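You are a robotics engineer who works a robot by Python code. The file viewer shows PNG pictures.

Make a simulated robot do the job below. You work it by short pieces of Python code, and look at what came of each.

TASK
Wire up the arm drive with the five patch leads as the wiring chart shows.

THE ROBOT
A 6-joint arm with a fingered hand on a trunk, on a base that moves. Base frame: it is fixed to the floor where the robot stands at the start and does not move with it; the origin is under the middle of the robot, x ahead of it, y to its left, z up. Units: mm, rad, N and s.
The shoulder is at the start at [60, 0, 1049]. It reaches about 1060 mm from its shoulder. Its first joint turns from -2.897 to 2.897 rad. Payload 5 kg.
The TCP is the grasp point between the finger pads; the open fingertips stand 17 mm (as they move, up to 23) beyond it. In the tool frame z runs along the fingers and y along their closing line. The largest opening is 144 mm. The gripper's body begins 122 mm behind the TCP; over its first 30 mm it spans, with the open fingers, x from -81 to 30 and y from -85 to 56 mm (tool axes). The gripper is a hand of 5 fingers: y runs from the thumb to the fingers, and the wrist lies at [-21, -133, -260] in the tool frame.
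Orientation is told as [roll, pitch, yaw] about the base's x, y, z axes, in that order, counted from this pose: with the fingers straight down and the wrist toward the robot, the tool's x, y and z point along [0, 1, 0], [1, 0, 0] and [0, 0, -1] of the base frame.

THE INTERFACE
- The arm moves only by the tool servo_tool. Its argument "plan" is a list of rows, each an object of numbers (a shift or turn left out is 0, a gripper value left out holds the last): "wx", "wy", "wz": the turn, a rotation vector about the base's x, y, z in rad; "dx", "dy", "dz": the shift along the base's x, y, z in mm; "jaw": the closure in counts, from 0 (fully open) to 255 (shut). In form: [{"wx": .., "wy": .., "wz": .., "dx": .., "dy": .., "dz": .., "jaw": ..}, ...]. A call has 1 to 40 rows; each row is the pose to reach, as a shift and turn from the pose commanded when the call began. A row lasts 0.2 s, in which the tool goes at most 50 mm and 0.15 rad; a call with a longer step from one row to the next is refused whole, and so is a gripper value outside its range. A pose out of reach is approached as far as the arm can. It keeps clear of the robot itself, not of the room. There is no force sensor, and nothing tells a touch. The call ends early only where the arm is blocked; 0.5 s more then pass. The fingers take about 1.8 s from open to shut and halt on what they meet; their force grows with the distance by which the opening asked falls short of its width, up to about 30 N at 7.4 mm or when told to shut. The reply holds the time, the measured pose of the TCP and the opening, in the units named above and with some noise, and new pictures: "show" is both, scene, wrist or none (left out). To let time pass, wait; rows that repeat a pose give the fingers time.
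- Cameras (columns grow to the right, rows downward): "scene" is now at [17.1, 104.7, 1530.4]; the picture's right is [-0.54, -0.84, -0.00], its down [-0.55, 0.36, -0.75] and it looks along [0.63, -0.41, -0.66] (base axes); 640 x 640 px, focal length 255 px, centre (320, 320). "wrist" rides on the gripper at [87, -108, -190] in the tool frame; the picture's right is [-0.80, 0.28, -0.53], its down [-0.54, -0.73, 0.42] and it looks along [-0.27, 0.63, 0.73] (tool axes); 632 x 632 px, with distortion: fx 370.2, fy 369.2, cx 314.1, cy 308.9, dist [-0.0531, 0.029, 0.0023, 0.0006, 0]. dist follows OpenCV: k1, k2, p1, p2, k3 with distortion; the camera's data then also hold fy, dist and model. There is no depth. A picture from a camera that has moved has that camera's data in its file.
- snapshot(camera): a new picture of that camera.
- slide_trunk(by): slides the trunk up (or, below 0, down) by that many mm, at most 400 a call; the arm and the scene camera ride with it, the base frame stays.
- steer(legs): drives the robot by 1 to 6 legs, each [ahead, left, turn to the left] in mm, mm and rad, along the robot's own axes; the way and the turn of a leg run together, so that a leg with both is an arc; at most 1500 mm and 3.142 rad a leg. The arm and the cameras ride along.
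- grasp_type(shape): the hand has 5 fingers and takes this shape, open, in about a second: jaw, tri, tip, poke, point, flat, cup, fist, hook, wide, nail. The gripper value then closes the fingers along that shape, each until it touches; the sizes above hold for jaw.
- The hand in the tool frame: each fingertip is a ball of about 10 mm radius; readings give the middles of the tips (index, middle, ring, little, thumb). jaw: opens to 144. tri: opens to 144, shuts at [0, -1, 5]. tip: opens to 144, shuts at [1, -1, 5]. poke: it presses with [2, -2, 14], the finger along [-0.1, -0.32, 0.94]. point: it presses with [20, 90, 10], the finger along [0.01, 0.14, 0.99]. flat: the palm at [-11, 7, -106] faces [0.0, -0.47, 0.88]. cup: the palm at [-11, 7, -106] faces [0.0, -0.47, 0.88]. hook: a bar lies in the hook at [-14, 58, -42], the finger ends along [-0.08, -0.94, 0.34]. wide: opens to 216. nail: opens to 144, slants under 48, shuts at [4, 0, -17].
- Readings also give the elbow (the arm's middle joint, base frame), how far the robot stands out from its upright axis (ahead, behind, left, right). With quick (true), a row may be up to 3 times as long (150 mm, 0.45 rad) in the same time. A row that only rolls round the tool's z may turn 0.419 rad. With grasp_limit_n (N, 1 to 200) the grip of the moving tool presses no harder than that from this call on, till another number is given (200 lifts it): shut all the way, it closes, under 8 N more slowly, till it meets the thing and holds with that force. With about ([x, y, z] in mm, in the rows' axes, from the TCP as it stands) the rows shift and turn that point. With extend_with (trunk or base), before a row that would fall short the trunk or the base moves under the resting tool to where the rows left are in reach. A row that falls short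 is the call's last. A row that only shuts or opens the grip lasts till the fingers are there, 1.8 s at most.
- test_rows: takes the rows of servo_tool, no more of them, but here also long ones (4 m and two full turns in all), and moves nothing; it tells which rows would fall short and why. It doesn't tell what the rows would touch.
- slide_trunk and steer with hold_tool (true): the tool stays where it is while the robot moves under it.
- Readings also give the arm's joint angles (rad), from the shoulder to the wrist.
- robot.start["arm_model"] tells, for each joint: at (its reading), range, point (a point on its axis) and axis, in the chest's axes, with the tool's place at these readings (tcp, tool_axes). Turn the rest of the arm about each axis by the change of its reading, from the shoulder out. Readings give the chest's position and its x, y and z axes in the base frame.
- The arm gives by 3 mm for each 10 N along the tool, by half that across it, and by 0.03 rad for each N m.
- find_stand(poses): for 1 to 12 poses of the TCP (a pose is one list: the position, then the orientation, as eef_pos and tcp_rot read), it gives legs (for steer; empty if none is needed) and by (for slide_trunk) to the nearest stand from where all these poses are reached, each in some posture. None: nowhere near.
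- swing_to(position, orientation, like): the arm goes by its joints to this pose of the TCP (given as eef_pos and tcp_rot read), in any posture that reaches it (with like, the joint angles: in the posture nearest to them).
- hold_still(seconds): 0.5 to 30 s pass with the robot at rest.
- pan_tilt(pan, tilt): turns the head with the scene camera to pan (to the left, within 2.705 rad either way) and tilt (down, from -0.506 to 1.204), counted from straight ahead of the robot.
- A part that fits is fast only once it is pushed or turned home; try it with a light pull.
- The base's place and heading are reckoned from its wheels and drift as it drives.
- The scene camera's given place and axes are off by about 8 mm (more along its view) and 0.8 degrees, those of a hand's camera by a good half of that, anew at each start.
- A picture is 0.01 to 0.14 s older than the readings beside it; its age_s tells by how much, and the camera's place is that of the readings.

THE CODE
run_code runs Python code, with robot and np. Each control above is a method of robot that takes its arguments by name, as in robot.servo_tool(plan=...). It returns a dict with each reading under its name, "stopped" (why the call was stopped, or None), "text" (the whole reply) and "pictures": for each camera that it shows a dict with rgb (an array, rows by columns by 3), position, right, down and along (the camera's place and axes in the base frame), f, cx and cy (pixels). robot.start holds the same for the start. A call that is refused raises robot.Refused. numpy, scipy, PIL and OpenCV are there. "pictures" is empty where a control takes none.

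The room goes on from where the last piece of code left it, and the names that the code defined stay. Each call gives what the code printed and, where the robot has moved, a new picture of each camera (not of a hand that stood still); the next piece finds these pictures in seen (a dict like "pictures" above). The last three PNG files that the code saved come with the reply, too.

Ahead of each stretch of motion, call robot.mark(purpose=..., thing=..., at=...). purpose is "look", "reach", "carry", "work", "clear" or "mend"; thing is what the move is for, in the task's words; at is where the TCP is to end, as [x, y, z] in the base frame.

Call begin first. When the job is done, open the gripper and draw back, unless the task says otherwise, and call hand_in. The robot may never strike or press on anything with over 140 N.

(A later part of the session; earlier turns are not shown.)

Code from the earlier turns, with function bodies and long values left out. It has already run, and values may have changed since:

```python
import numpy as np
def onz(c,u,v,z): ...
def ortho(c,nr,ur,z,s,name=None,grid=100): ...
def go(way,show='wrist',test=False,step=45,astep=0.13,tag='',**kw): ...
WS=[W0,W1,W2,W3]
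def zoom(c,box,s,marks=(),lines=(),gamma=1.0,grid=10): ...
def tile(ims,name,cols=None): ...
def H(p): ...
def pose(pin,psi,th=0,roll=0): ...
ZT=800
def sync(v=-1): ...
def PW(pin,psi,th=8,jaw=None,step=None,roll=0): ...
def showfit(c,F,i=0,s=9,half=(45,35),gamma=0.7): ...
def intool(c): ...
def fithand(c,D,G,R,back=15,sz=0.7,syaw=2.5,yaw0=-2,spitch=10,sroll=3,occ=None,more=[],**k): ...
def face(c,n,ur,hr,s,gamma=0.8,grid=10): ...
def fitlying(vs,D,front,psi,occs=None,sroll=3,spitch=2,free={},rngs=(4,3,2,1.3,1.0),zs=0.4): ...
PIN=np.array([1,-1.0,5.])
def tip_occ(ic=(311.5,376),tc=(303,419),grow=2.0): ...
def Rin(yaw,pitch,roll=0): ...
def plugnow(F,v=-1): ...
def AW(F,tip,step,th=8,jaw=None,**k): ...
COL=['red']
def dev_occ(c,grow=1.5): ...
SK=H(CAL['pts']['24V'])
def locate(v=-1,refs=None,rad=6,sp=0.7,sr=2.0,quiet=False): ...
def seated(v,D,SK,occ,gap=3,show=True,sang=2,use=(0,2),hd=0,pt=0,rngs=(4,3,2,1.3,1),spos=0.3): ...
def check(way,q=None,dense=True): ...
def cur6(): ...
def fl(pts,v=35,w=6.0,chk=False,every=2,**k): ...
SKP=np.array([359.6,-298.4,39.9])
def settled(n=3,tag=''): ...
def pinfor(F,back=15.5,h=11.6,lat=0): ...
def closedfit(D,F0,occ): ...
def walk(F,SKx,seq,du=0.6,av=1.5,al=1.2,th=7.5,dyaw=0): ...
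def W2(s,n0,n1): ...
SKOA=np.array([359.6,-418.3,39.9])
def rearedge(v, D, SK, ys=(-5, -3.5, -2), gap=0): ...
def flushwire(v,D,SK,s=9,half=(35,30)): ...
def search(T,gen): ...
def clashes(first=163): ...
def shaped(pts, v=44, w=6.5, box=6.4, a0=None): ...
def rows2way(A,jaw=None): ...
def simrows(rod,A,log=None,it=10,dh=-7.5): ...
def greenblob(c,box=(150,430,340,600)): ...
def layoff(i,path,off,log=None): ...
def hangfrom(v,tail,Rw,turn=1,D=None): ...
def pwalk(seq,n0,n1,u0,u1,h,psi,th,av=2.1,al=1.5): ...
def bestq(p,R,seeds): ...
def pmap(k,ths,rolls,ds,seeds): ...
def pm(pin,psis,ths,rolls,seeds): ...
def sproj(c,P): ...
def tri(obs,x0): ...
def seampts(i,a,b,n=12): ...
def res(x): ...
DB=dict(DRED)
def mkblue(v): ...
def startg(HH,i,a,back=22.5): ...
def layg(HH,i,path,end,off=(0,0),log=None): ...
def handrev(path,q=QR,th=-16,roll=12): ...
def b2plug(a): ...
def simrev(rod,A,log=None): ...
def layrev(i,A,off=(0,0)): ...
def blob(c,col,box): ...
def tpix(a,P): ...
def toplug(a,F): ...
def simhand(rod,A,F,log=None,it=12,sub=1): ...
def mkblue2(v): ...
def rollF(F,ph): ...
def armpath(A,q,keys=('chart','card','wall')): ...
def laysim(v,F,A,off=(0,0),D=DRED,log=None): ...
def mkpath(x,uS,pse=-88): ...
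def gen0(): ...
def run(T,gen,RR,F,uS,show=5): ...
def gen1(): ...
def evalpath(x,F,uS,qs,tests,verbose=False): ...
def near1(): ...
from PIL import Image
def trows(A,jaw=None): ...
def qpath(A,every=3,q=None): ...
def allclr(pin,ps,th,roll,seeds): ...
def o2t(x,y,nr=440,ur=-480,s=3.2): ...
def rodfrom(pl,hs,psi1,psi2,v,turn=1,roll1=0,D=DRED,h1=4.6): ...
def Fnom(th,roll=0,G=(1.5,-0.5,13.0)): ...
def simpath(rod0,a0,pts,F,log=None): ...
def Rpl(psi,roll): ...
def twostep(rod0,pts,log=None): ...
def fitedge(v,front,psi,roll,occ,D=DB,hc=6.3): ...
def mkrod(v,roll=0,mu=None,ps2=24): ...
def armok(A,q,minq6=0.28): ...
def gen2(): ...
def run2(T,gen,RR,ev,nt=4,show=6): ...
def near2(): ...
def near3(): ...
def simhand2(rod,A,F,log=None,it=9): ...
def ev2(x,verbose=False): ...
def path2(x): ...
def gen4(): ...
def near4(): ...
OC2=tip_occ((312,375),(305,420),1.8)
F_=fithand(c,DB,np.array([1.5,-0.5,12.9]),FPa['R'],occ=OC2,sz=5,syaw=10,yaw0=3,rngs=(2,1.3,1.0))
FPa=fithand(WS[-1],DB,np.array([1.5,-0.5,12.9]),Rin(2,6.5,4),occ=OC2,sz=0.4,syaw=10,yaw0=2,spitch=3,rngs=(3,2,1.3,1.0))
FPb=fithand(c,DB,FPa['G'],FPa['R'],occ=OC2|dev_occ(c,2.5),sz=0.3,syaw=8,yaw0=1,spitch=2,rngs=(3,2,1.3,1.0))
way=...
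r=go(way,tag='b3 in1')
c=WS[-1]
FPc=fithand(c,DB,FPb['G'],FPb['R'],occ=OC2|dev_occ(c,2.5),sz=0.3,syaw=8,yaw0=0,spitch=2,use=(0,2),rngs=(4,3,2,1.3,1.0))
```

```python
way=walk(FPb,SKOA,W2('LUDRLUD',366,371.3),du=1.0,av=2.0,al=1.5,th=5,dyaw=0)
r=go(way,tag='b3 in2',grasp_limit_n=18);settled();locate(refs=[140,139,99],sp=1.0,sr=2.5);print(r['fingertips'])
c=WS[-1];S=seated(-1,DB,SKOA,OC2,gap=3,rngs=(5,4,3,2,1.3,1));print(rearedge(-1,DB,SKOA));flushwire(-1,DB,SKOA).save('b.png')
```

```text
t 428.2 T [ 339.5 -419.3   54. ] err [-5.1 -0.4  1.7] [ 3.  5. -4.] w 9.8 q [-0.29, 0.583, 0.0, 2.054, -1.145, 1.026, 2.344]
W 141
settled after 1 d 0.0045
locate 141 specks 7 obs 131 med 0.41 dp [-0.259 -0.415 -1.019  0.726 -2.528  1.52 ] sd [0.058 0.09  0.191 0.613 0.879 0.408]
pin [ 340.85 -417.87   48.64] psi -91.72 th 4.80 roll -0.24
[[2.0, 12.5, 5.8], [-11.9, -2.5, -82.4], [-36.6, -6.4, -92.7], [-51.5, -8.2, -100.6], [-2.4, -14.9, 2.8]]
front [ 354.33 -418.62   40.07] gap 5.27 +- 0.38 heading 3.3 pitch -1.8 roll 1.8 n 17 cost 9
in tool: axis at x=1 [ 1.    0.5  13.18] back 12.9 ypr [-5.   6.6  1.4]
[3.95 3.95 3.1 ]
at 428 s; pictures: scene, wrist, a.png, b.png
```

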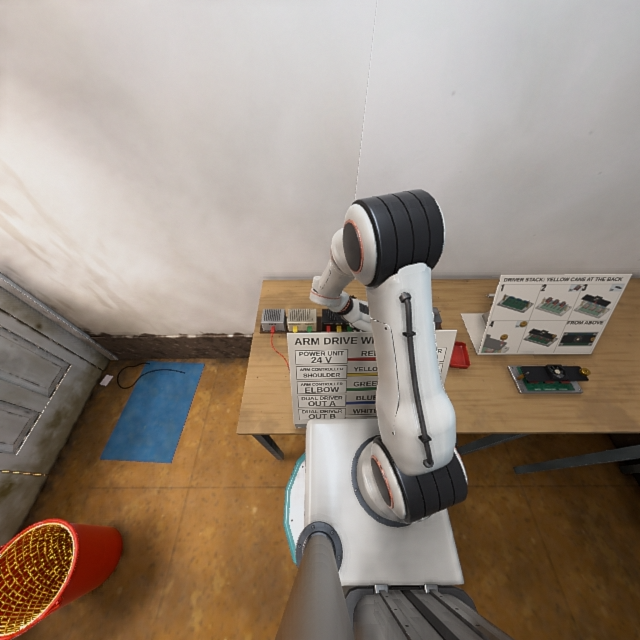

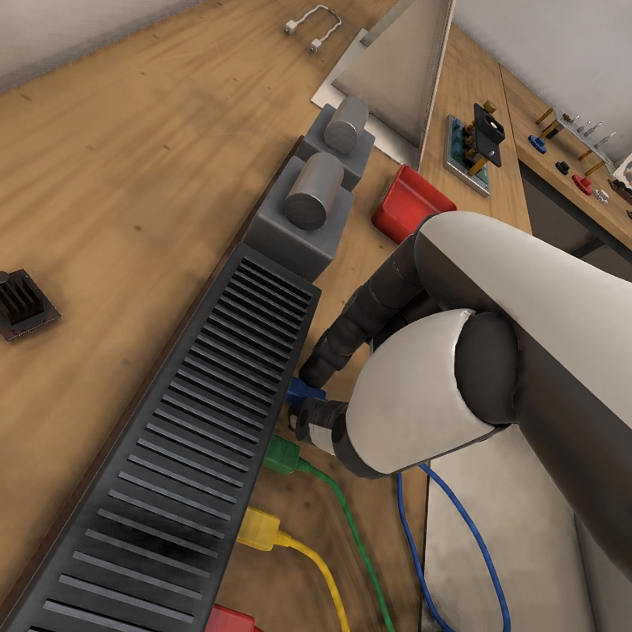

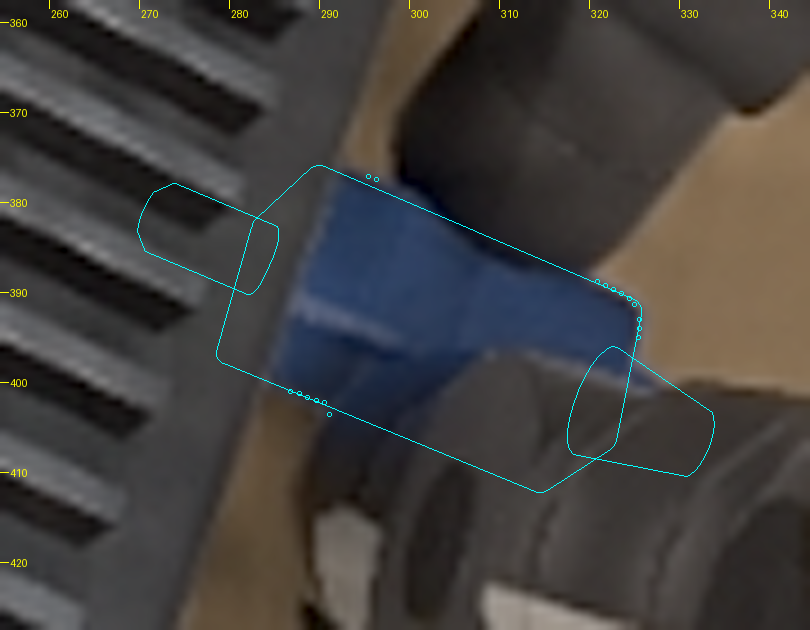

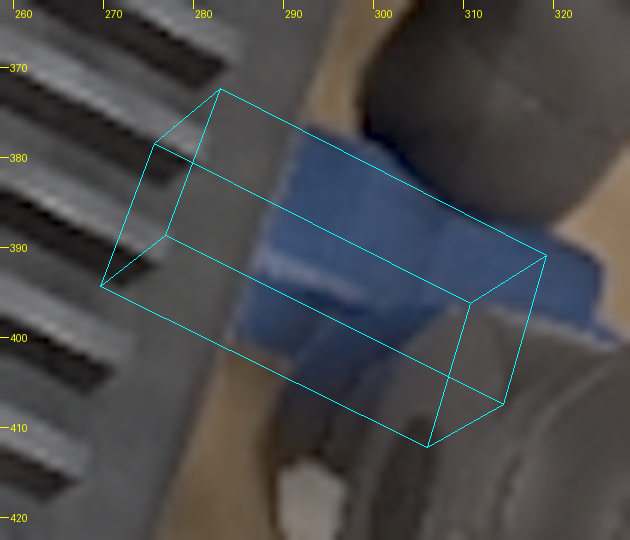

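```python
way=walk(FPb,SKOA+[0,0,-0.9],W2('LDULRDU',371.5,376),du=2.4,av=2.0,al=1.5,th=5,dyaw=0)
r=go(way,tag='b3 in3',grasp_limit_n=18);settled();locate(refs=[141,140,100],sp=1.0,sr=2.5);print(r['fingertips'])
c=WS[-1];S=seated(-1,DB,SKOA,OC2,gap=1.5,rngs=(5,4,3,2,1.3,1));print(rearedge(-1,DB,SKOA));flushwire(-1,DB,SKOA).save('b.png')
```

```text
t 431.3 T [ 342.5 -418.4   51.6] err [-6.9 -0.6  0.2] [ 5.  6. -7.] w 8.3 q [-0.29, 0.595, 0.0, 2.039, -1.143, 1.031, 2.337]
W 142
settled after 1 d 0.0032
locate 142 specks 6 obs 178 med 0.72 dp [ 0.112  0.766  0.293  2.492 -6.984  0.966] sd [0.054 0.064 0.162 0.57  1.155 0.406]
pin [ 344.79 -417.46   46.81] psi -91.74 th 5.04 roll -0.25
[[1.4, 12.7, 6.3], [-11.9, -2.5, -82.4], [-36.6, -6.4, -92.7], [-51.5, -8.2, -100.6], [-1.4, -15.4, 4.0]]
front [ 359.54 -418.35   39.92] gap 0.06 +- 0.39 heading 0.7 pitch -0.3 roll 0.6 n 9 cost 1
in tool: axis at x=1 [ 1.    0.07 11.82] back 14.2 ypr [-2.5  5.4  0.4]
[0.25 0.35 0.25]
at 431 s; pictures: scene, wrist, a.png, b.png
```

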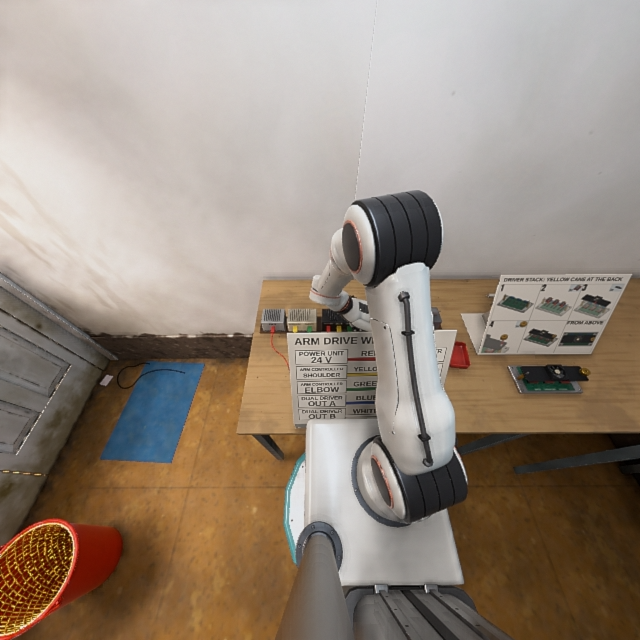

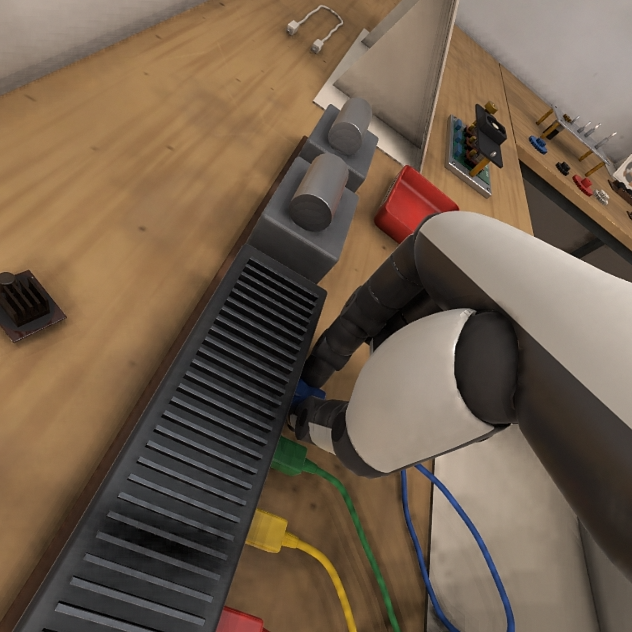

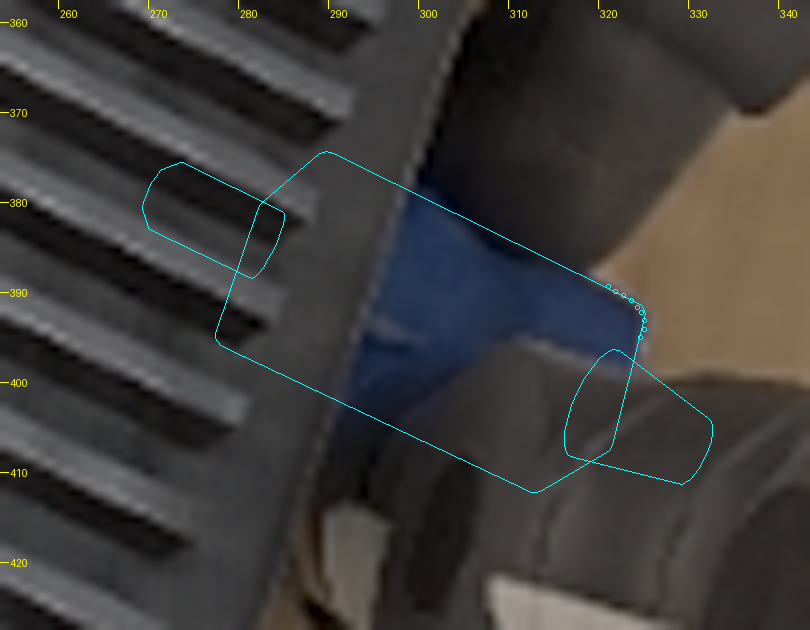

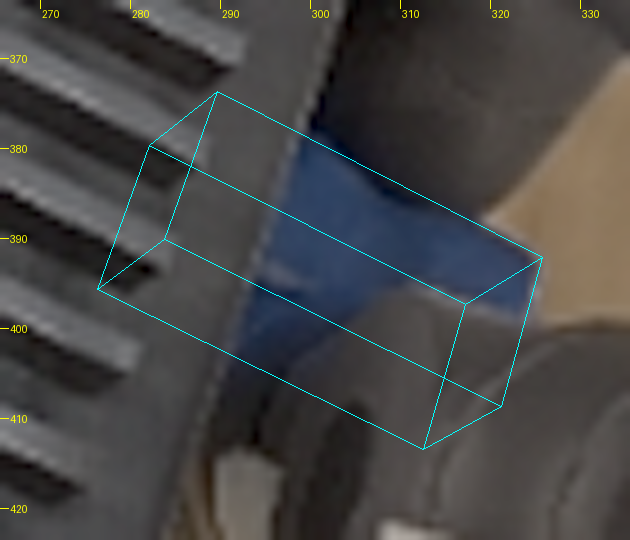

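```python
way=[AW(FPb,(370,-417.3,39.2),50,th=5),AW(FPb,(366,-418,39.4),50,th=5),AW(FPb,(366,-418,39.4),50,th=5)]
r=go(way,tag='b3 pull');settled();locate(refs=[142,141,101],sp=1.0,sr=2.5);print(r['fingertips'])
c=WS[-1];S=seated(-1,DB,SKOA,OC2,gap=0.5,rngs=(3,2,1.3,1));print(rearedge(-1,DB,SKOA));flushwire(-1,DB,SKOA).save('b.png')
```

```text
t 432.0 T [ 340.5 -418.9   51.7] err [ 1.3 -0.6 -0.1] [ 4. -4. -1.] w 8.2 q [-0.291, 0.581, 0.0, 2.063, -1.154, 1.014, 2.361]
W 143
settled after 1 d 0.0030
locate 143 specks 7 obs 227 med 0.41 dp [ 0.378 -0.473  1.04  -0.292  3.327  1.208] sd [0.034 0.04  0.102 0.388 0.628 0.261]
pin [ 341.89 -417.5    47.43] psi -91.46 th 5.09 roll -0.35
[[1.4, 12.7, 6.3], [-11.9, -2.5, -82.4], [-36.6, -6.4, -92.7], [-51.5, -8.2, -100.6], [0.8, -15.6, 3.6]]
front [ 358.74 -418.31   39.91] gap 0.86 +- 0.40 heading 0.2 pitch -0.1 roll 0.4 n 7 cost 1
in tool: axis at x=1 [ 1.   -0.1  12.53] back 16.2 ypr [-1.7  5.2  0. ]
[0.9  1.05 0.95]
at 432 s; pictures: scene, wrist, a.png, b.png
```

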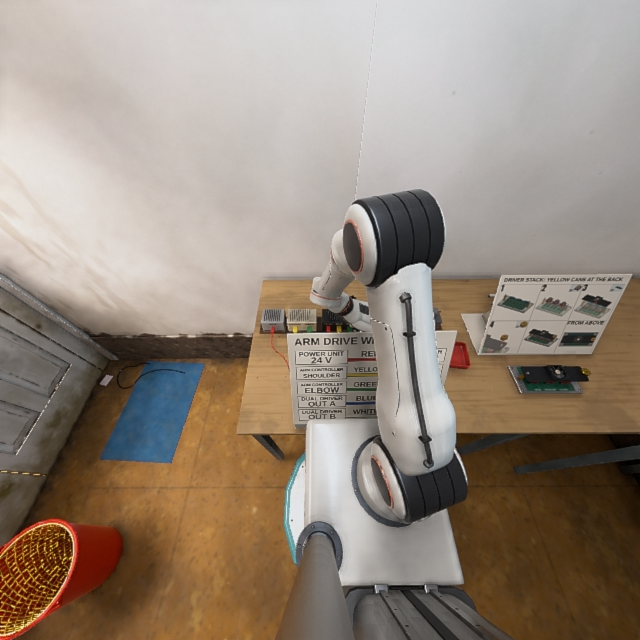

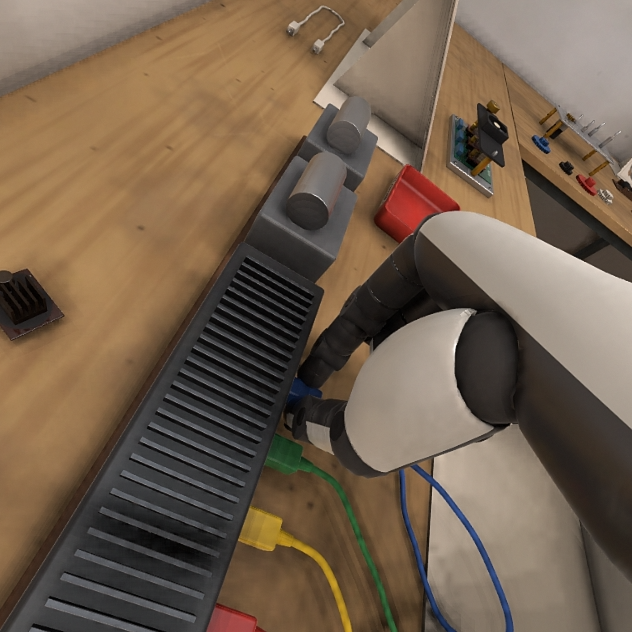

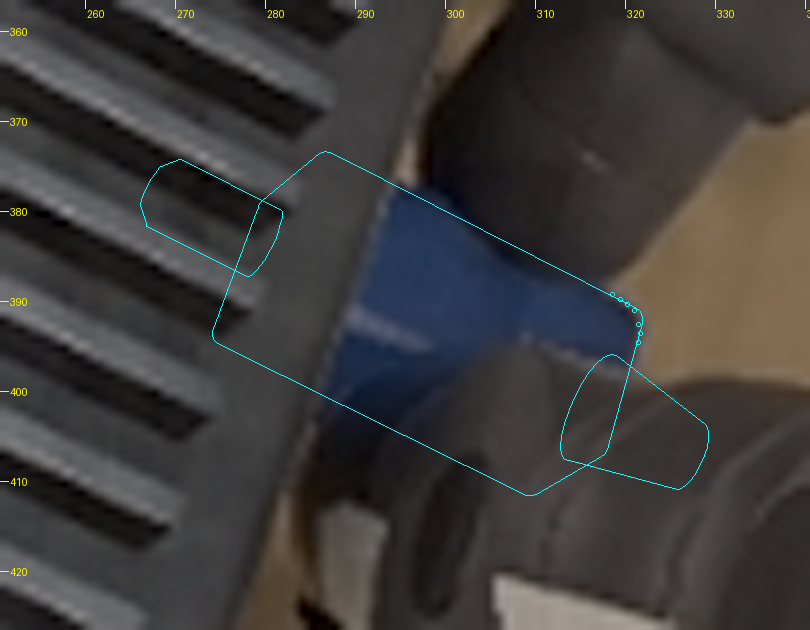

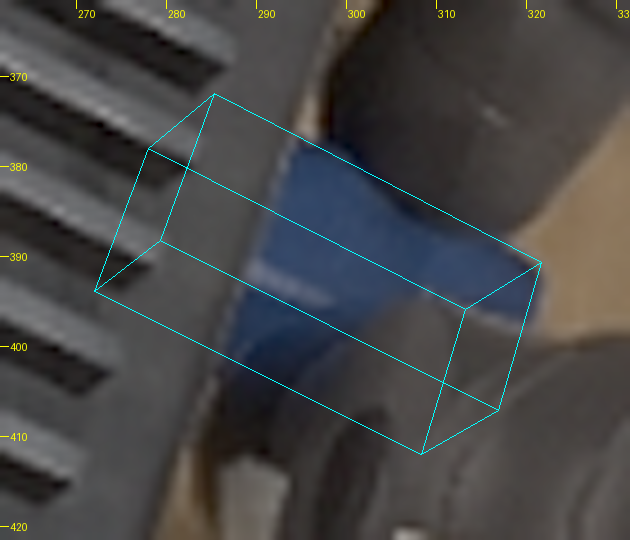

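```python
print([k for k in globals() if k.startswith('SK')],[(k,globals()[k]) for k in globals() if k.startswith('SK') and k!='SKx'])
for i,c in enumerate(WS):
    if c.get('tag','').startswith('redB') or c.get('tag','') in('red rock','red pull2','red hard') or 50<=i<=53: print(i,c.get('tag'),H(c['tp']+c['tR']@PIN).round(1))
```

```text
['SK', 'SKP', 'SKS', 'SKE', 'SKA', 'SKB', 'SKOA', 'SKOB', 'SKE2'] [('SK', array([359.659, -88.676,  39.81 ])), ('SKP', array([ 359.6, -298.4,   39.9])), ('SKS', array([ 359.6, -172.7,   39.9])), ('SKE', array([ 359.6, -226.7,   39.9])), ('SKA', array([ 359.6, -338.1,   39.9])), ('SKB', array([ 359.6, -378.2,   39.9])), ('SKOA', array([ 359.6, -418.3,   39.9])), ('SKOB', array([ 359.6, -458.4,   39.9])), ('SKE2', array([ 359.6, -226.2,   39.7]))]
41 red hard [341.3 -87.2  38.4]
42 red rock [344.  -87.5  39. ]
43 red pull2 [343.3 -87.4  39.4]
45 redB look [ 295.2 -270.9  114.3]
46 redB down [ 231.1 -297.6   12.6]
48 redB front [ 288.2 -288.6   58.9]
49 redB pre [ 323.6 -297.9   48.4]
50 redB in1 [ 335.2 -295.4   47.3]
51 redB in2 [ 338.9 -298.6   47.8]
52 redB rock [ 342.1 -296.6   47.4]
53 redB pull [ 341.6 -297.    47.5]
at 432 s; pictures: none, as the robot has not moved
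```

```python
COL[0]='red'
for v in(52,53): print(v,WS[v]['tag'],rearedge(v,DB,SKP))
for v in(42,43): print(v,WS[v]['tag'],rearedge(v,DB,SK))
for v in(85,86,91,96,97,104,130): print(v,rearedge(v,DB,SKP,ys=(-4.5,4.5)))
COL[0]='blue'
for v in(142,143): print(v,rearedge(v,DB,SKOA))
```

```text
52 redB rock [ 0.15 -0.15 -3.  ]
53 redB pull [0.35 0.35 0.25]
42 red rock [-0.25 -0.2  -0.1 ]
43 red pull2 [0.15 0.2  0.2 ]
85 [0.3 3.5]
86 [0.55 3.  ]
91 [0.6  3.25]
96 [0.4  0.65]
97 [0.5  0.65]
104 [0.2 3. ]
130 [ 0.4 -3. ]
142 [0.25 0.35 0.25]
143 [0.9  1.05 0.95]
at 432 s; pictures: none, as the robot has not moved
```

```python
way=[AW(FPb,(372,-416.8,39.2),50,th=5),AW(FPb,(375.5,-416.0,40.5),50,th=5),AW(FPb,(375.5,-416.0,38),50,th=5),AW(FPb,(375.5,-416.0,39.2),50,th=5),AW(FPb,(371,-417.3,39.2),50,th=5),AW(FPb,(368.6,-418,39.2),50,th=5)]
r=go(way,tag='b3 home');settled();locate(refs=[143,142,141,101],sp=1.0,sr=2.5);print(r['fingertips'])
c=WS[-1];S=seated(-1,DB,SKOA,OC2,gap=0.5,rngs=(3,2,1.3,1));print(rearedge(-1,DB,SKOA));flushwire(-1,DB,SKOA).save('b.png')
```

```text
t 433.5 T [ 340.8 -419.    51.6] err [-1.1 -0.2 -0. ] [ 5. -2. -1.] w 8.1 q [-0.29, 0.585, 0.0, 2.056, -1.152, 1.018, 2.353]
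W 144
settled after 1 d 0.0027
locate 144 specks 7 obs 323 med 0.36 dp [ 0.144  0.099  0.95   1.595 -0.029  1.31 ] sd [0.027 0.032 0.083 0.317 0.486 0.217]
pin [ 342.8  -417.57   47.39] psi -91.51 th 5.08 roll -0.37
[[1.4, 12.7, 6.3], [-11.9, -2.5, -82.4], [-36.6, -6.4, -92.7], [-51.5, -8.2, -100.6], [0.5, -14.7, 4.3]]
front [ 359.06 -418.32   39.91] gap 0.54 +- 0.40 heading 0.4 pitch -0.1 roll 0.5 n 8 cost 1
in tool: axis at x=1 [ 1.   -0.12 12.47] back 15.6 ypr [-1.9  5.2  0.1]
[0.55 0.8  0.7 ]
at 433 s; pictures: scene, wrist, a.png, b.png
```

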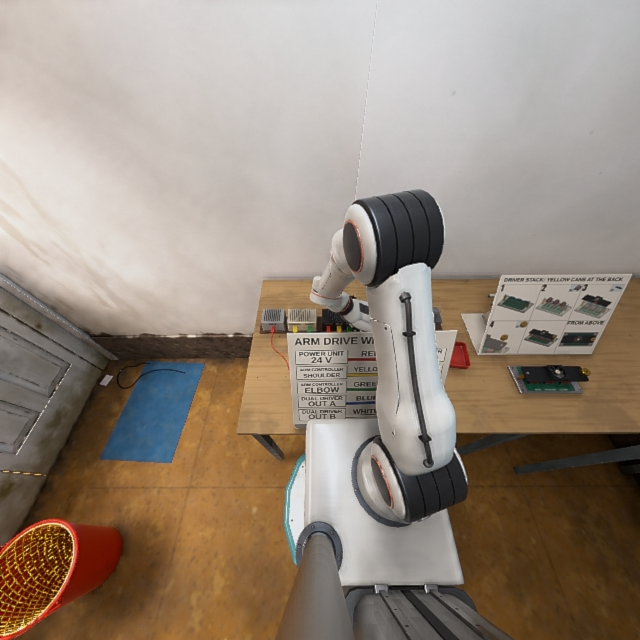

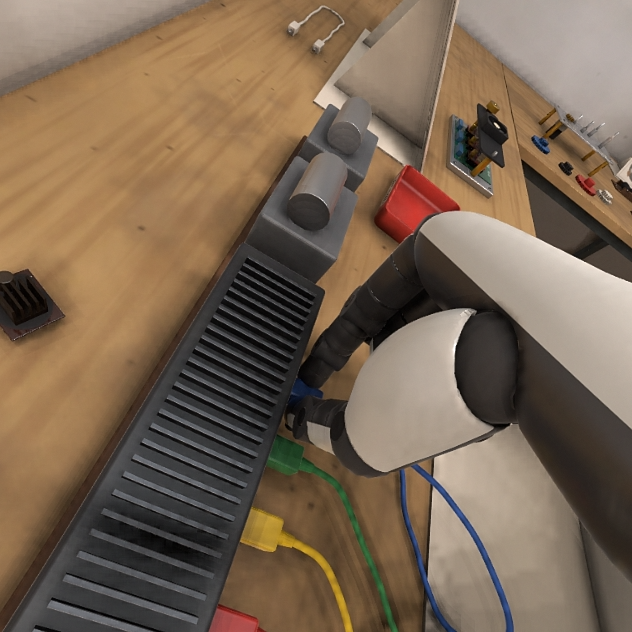

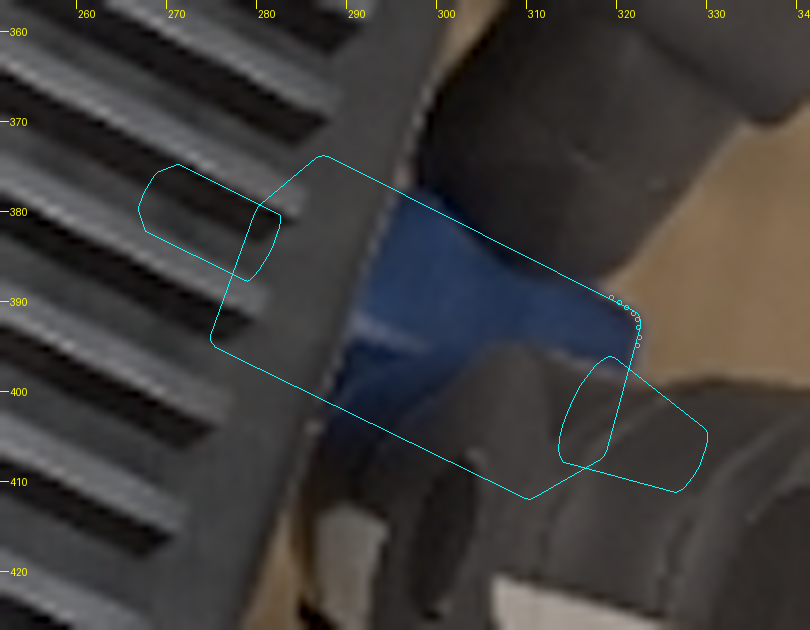

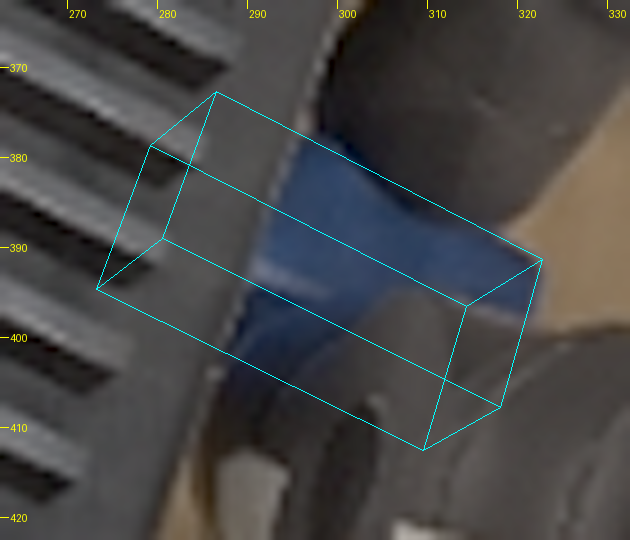

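```python
ims=[face(WS[v],359.6,(-600,-515),(5,75),5,gamma=0.6) for v in(126,128,129)]+[face(WS[v],359.6,(-725,-640),(5,75),5,gamma=0.6) for v in(94,95,128)]+[face(WS[v],359.6,(-600,-515),(5,75),5,gamma=0.6) for v in(94,95)]+[face(WS[123],359.6,(-725,-640),(5,75),5,gamma=0.6)]
tile(ims,'a.png',cols=3)
ims=[Image.fromarray(ortho(WS[v],(345,440),(-740,-500),ZT+68,5,None,20)) for v in(133,135,130,123)];tile(ims,'b.png',cols=1)
```

```text
at 433 s; pictures: a.png, b.png
```

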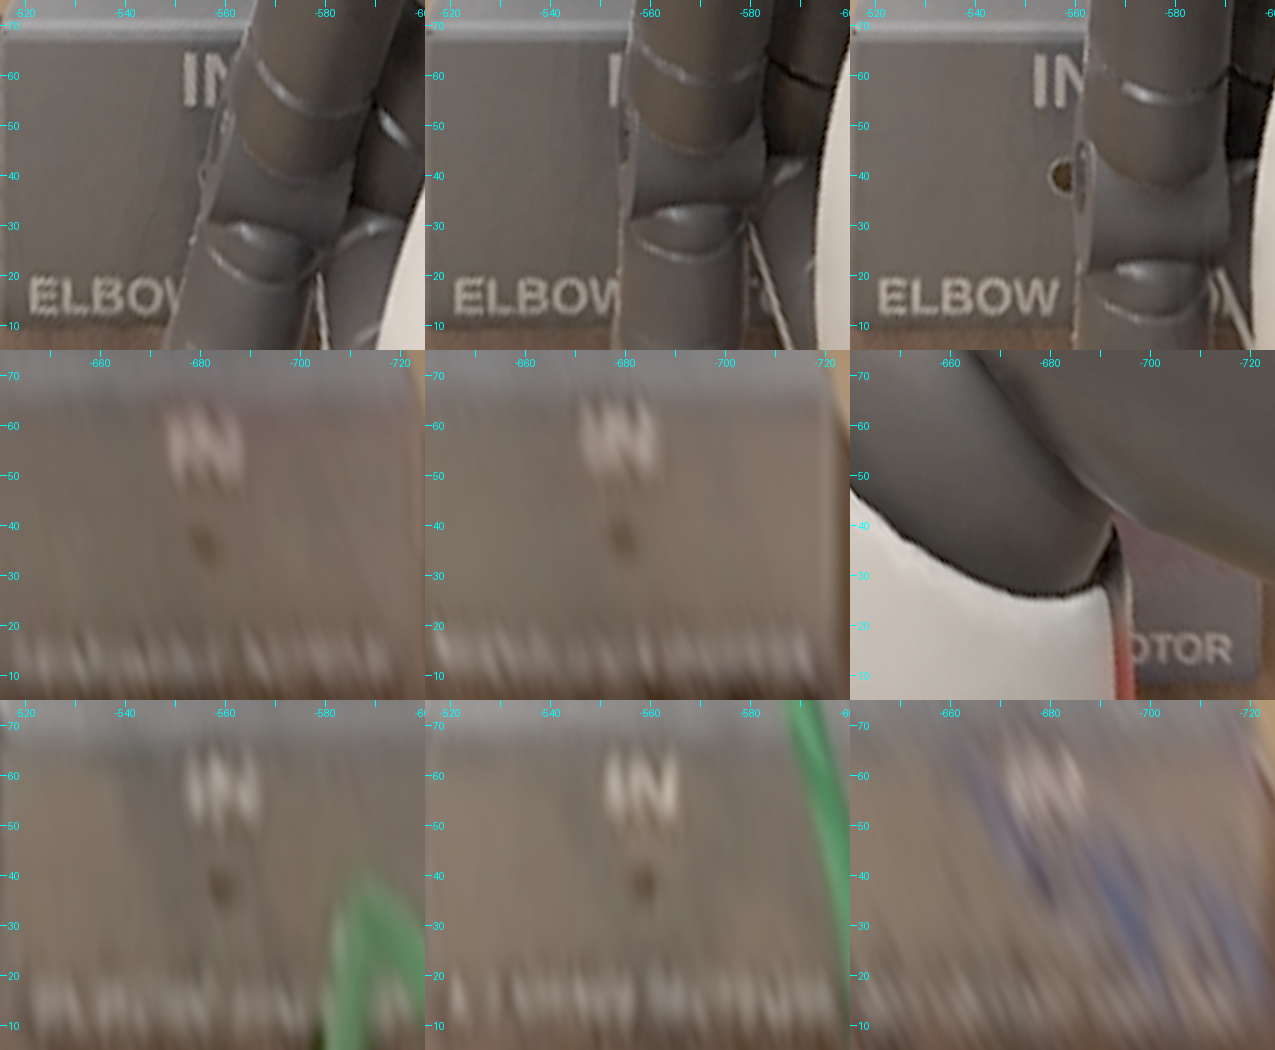

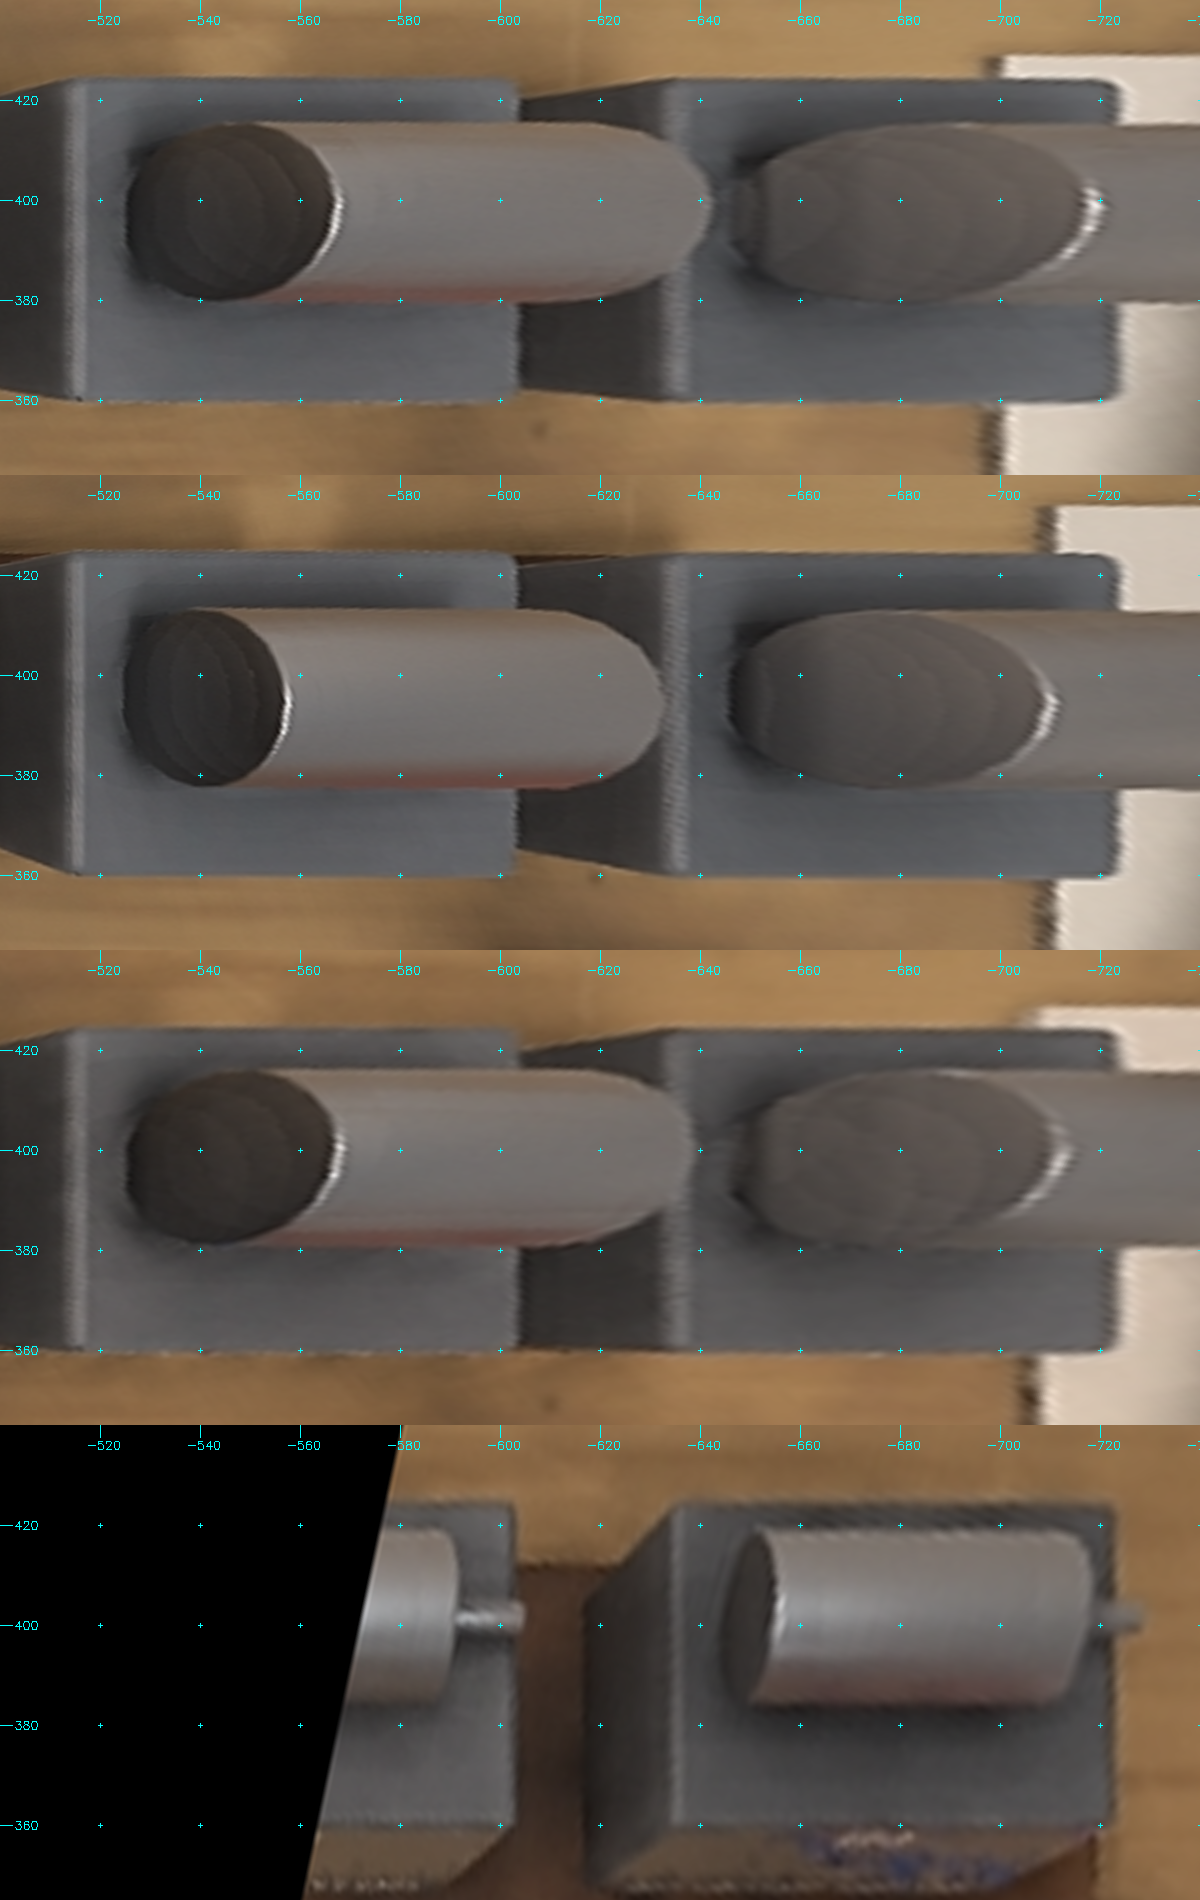

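```python
SKEM=np.array([359.6,-558.4,39.9]);SKSM=np.array([359.6,-678.6,39.9]);sync()
a=cur6();print(np.round(a,1))
robot.mark(purpose='clear',thing='blue plug in OUT A',at=[float(x) for x in pose((338,-422,75),-92,6)[0]])
way=[PW((a[0]-0.5,a[1]-1,a[2]),a[3],a[4],228),PW((a[0]-1,a[1]-3.5,a[2]),a[3],a[4],212),PW((a[0]-2,a[1]-3.5,62),a[3],a[4],212)]
r=go(way,show='none',tag='b3 open')
p=[(328,-432,80,-98,7,0,210),(285,-490,72,-138,8,0,206),(267,-513,45,-156,8,0,204),(268,-513,30,-157,8,0,204)]
fl(p,v=30,w=8,chk=True)
robot.mark(purpose='reach',thing='second blue plug',at=[float(x) for x in pose((264,-515,12),-157,8)[0]])
r=fl(p,v=30,w=8,tag='b4 pre');settled();locate(refs=[136,137,102,103],sp=1.5,sr=3)
c=WS[-1];zoom(c,(230,320,400,470),6).save('a.png')
```

```text
[ 342.8 -417.6   47.4  -91.5    5.1    0.4]
t 434.5 T [ 339.4 -421.4   67. ] err [0.2 0.6 0.1] [-2.  1.  1.] w 23.4 q [-0.29, 0.548, 0.0, 2.068, -1.15, 1.045, 2.323]
11 rows
0 [ 336. -425.   70.] [-0.28  0.52  0.    2.09 -1.14  1.05  2.35] err 0 {'units': '12(0)'}
2 [ 317. -445.   80.] [-0.25  0.5   0.    2.09 -1.07  1.14  2.42] err 0 {'units': '30(0)'}
4 [ 301. -468.   77.] [-0.19  0.54  0.    2.04 -0.98  1.24  2.48] err 0 {'units': '39(0)'}
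6 [ 286. -489.   72.] [-0.12  0.58  0.    1.98 -0.88  1.33  2.54] err 0 {'units': '45(0)'}
8 [ 268. -511.   53.] [-0.03  0.65  0.    1.93 -0.78  1.37  2.64] err 0 {}
10 [ 268. -513.   30.] [-0.01  0.71  0.    1.89 -0.75  1.35  2.68] err 0 {'units': '36(2)'}
t 437.4 T [ 265.6 -512.7   35.7] err [-1.  -0.7  0.9] [-1.  5. -2.] w 28.5 q [-0.021, 0.714, 0.0, 1.885, -0.75, 1.363, 2.681]
W 145
settled after 1 d 0.0047
locate 145 specks 4 obs 28 med 0.8 dp [ 0.678  0.233  0.986 -0.136 -1.092 -0.58 ] sd [0.254 0.156 0.669 2.222 2.414 0.867]
pin [ 267.67 -513.63   30.05] psi -157.18 th 8.10 roll 0.36
at 437 s; pictures: scene, wrist, a.png
```

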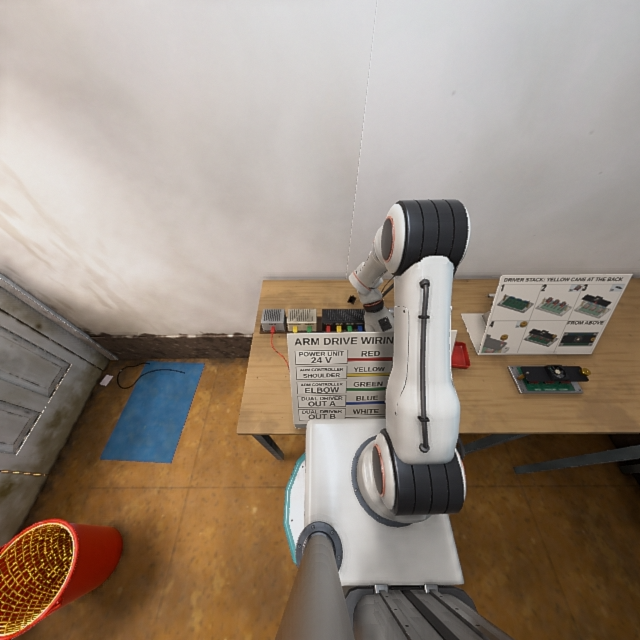

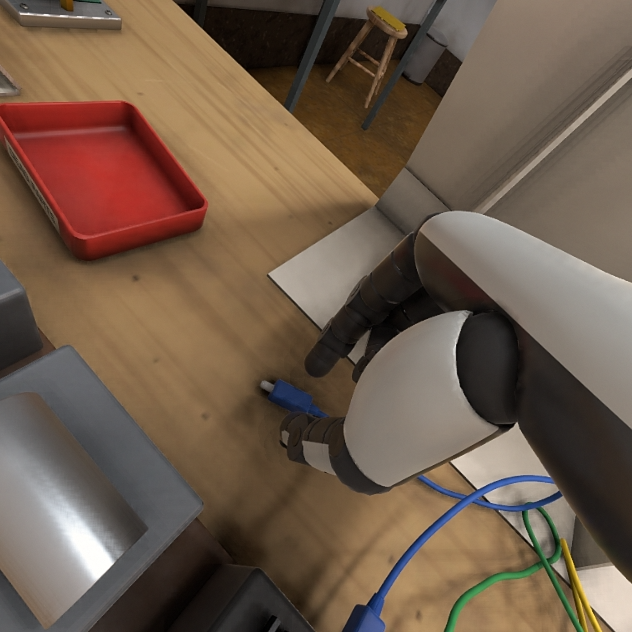

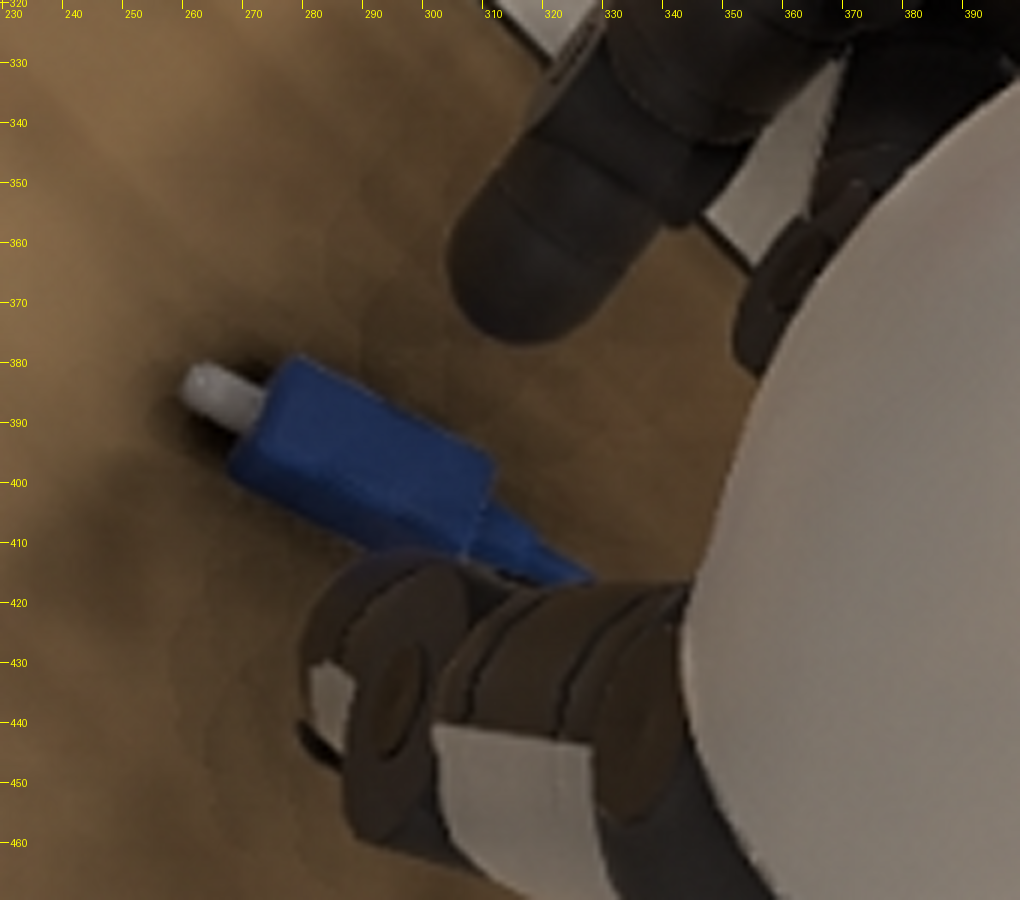

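```python
c=WS[145];f0=H(onz(c,274,387,ZT+7));r0=H(onz(c,308,403,ZT+7));ps0=np.degrees(np.arctan2(*(f0-r0)[[1,0]]))-90
FQ=fitlying([145],DB,f0,ps0,occs=[tip_occ((316,364),(299,431),1.5)],sroll=6);showfit(c,FQ).save('a.png');print(pinfor(FQ,16.5,11,-0.5))
o1=ortho(c,(110,380),(-560,-240),ZT+3,3,None,20);o2=ortho(WS[144],(110,380),(-560,-240),ZT+3,3,None,20);tile([Image.fromarray(o1),Image.fromarray(o2)],'o.png',cols=2)
```

```text
front [ 270.04 -530.84    4.29] psi -157.6 pitch up 1.1 roll 5.1 cost 11/116 {}
[ 264.219 -515.392   11.   ]
at 437 s; pictures: a.png, o.png
```

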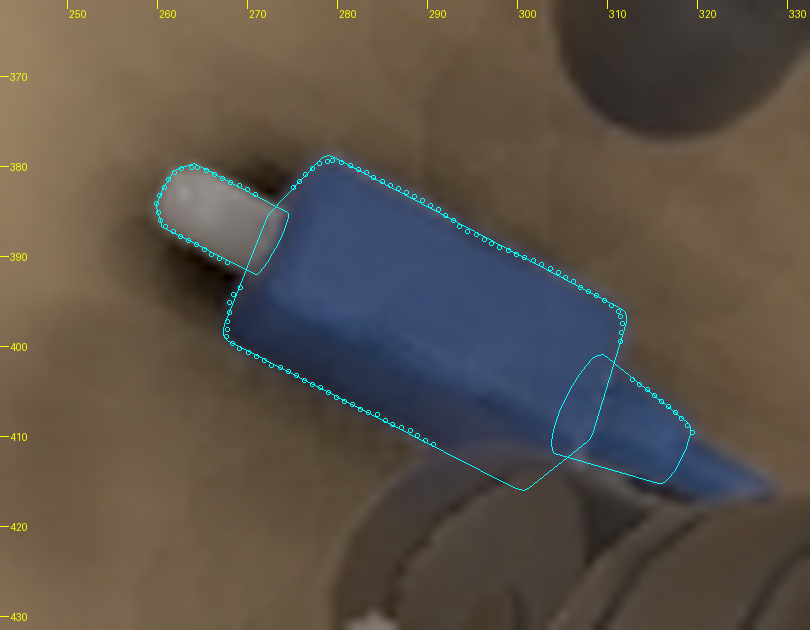

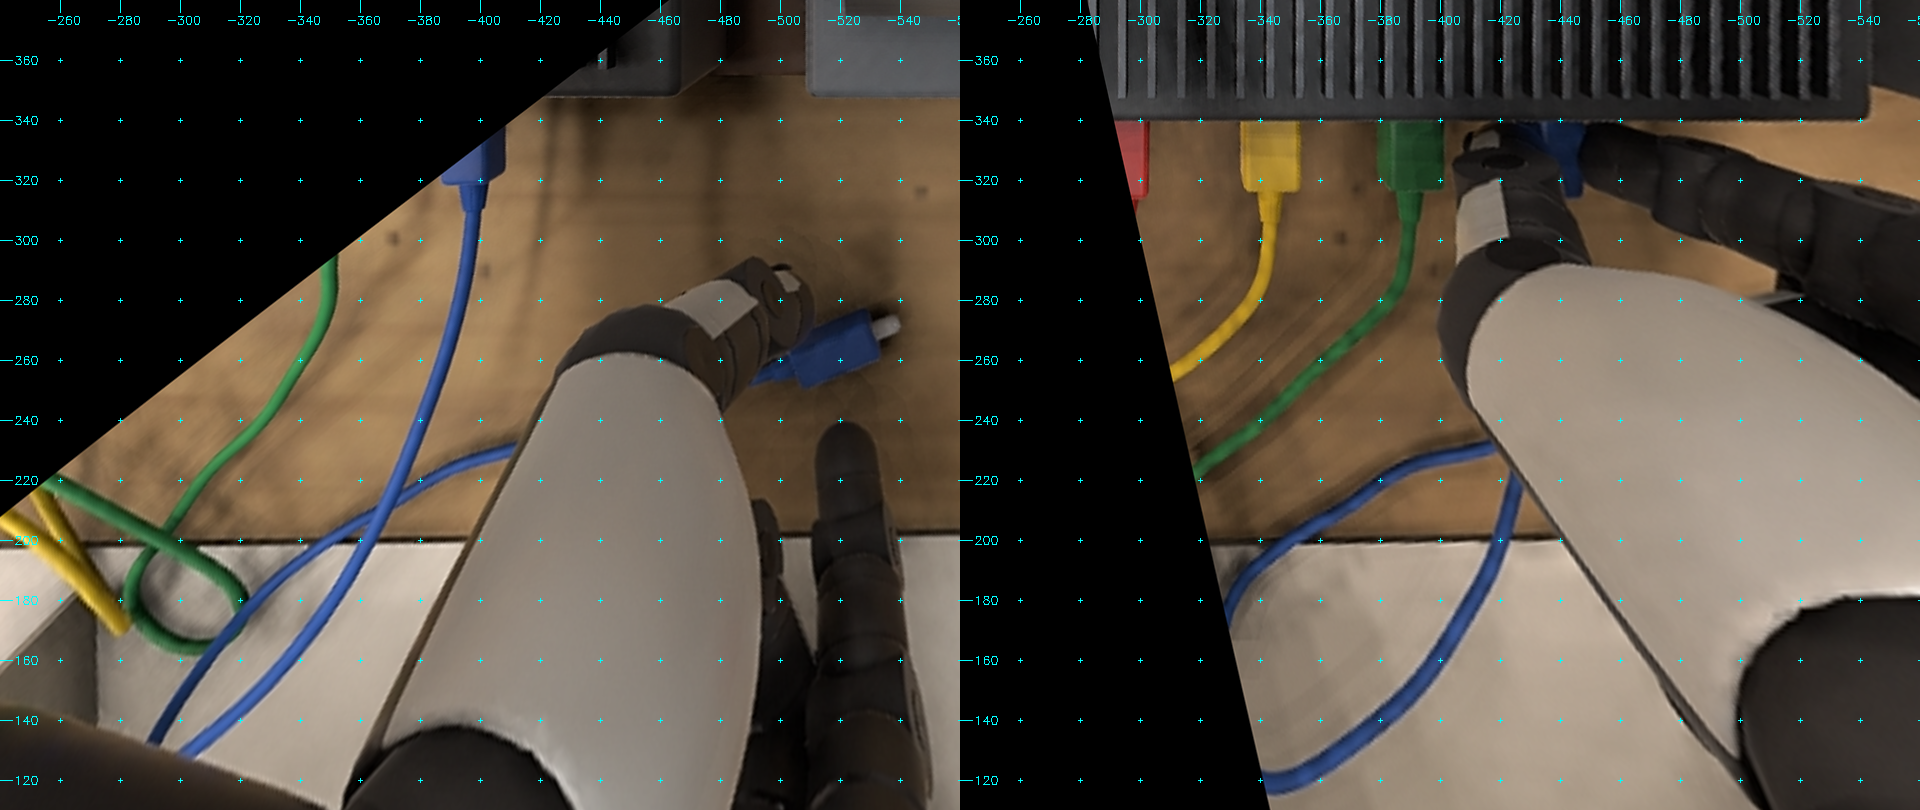

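```python
sync();g=pinfor(FQ,16.8,11,-0.5);ps=FQ['psi']
way=[PW((g[0],g[1],20),ps,8,207),PW((g[0],g[1],13),ps,8,209),PW((g[0],g[1],11),ps,8,209),PW((g[0],g[1],11),ps,8,209),PW((g[0],g[1],11),ps,8,255),PW((g[0],g[1],11),ps,8,255)]
check(way[:3],dense=False)
r=go(way,tag='b4 close',grasp_limit_n=14);settled();locate(refs=[145,136],sp=1.5,sr=3);print(r['fingertips'])
c=WS[-1];print([H(c['tp']+c['tR']@np.array(r['fingertips'][k])).round(1) for k in(0,4)]);FQ1=closedfit(DB,FQ,OC2)
```

```text
[ 264. -515.   20.] [-0.01  0.73  0.    1.9  -0.74  1.32  2.7 ] err 0 {'chart': '41(8)', 'units': '35(2)'}
[ 264. -515.   13.] [-0.01  0.74  0.    1.89 -0.74  1.31  2.71] err 0 {'chart': '39(8)', 'units': '33(2)'}
[ 264. -515.   11.] [-0.01  0.75  0.    1.89 -0.74  1.31  2.71] err 0 {'chart': '39(8)', 'units': '32(2)'}
t 439.9 T [ 263.  -512.6   17. ] err [0.7 1.2 1.2] [-1. -2. -2.] w 7.4 q [-0.014, 0.745, 0.0, 1.887, -0.737, 1.312, 2.712]
W 146
settled after 1 d 0.0038
locate 146 specks 5 obs 54 med 1.18 dp [-0.003 -0.152  0.176 -0.612  0.602  0.14 ] sd [0.111 0.11  0.236 1.12  1.695 0.569]
pin [ 264.86 -515.3    12.08] psi -157.64 th 8.07 roll -0.18
[[0.5, 13.3, 6.4], [-12.0, -4.1, -76.1], [-34.3, -8.8, -87.7], [-51.0, -10.4, -96.5], [0.2, -15.7, 4.9]]
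[array([ 251.5, -520.5,   10.6]), array([ 278.1, -509. ,   12.1])]
front [ 271.33 -530.47    4.39] psi -154.6 pitch up 0.4 roll 2.6 cost 10/69 {}
G [ 1.4  -0.39 12.93] tip [25.25 -1.67 16.14] ypr [-3.   7.7  2.4]
at 440 s; pictures: scene, wrist, a.png
```

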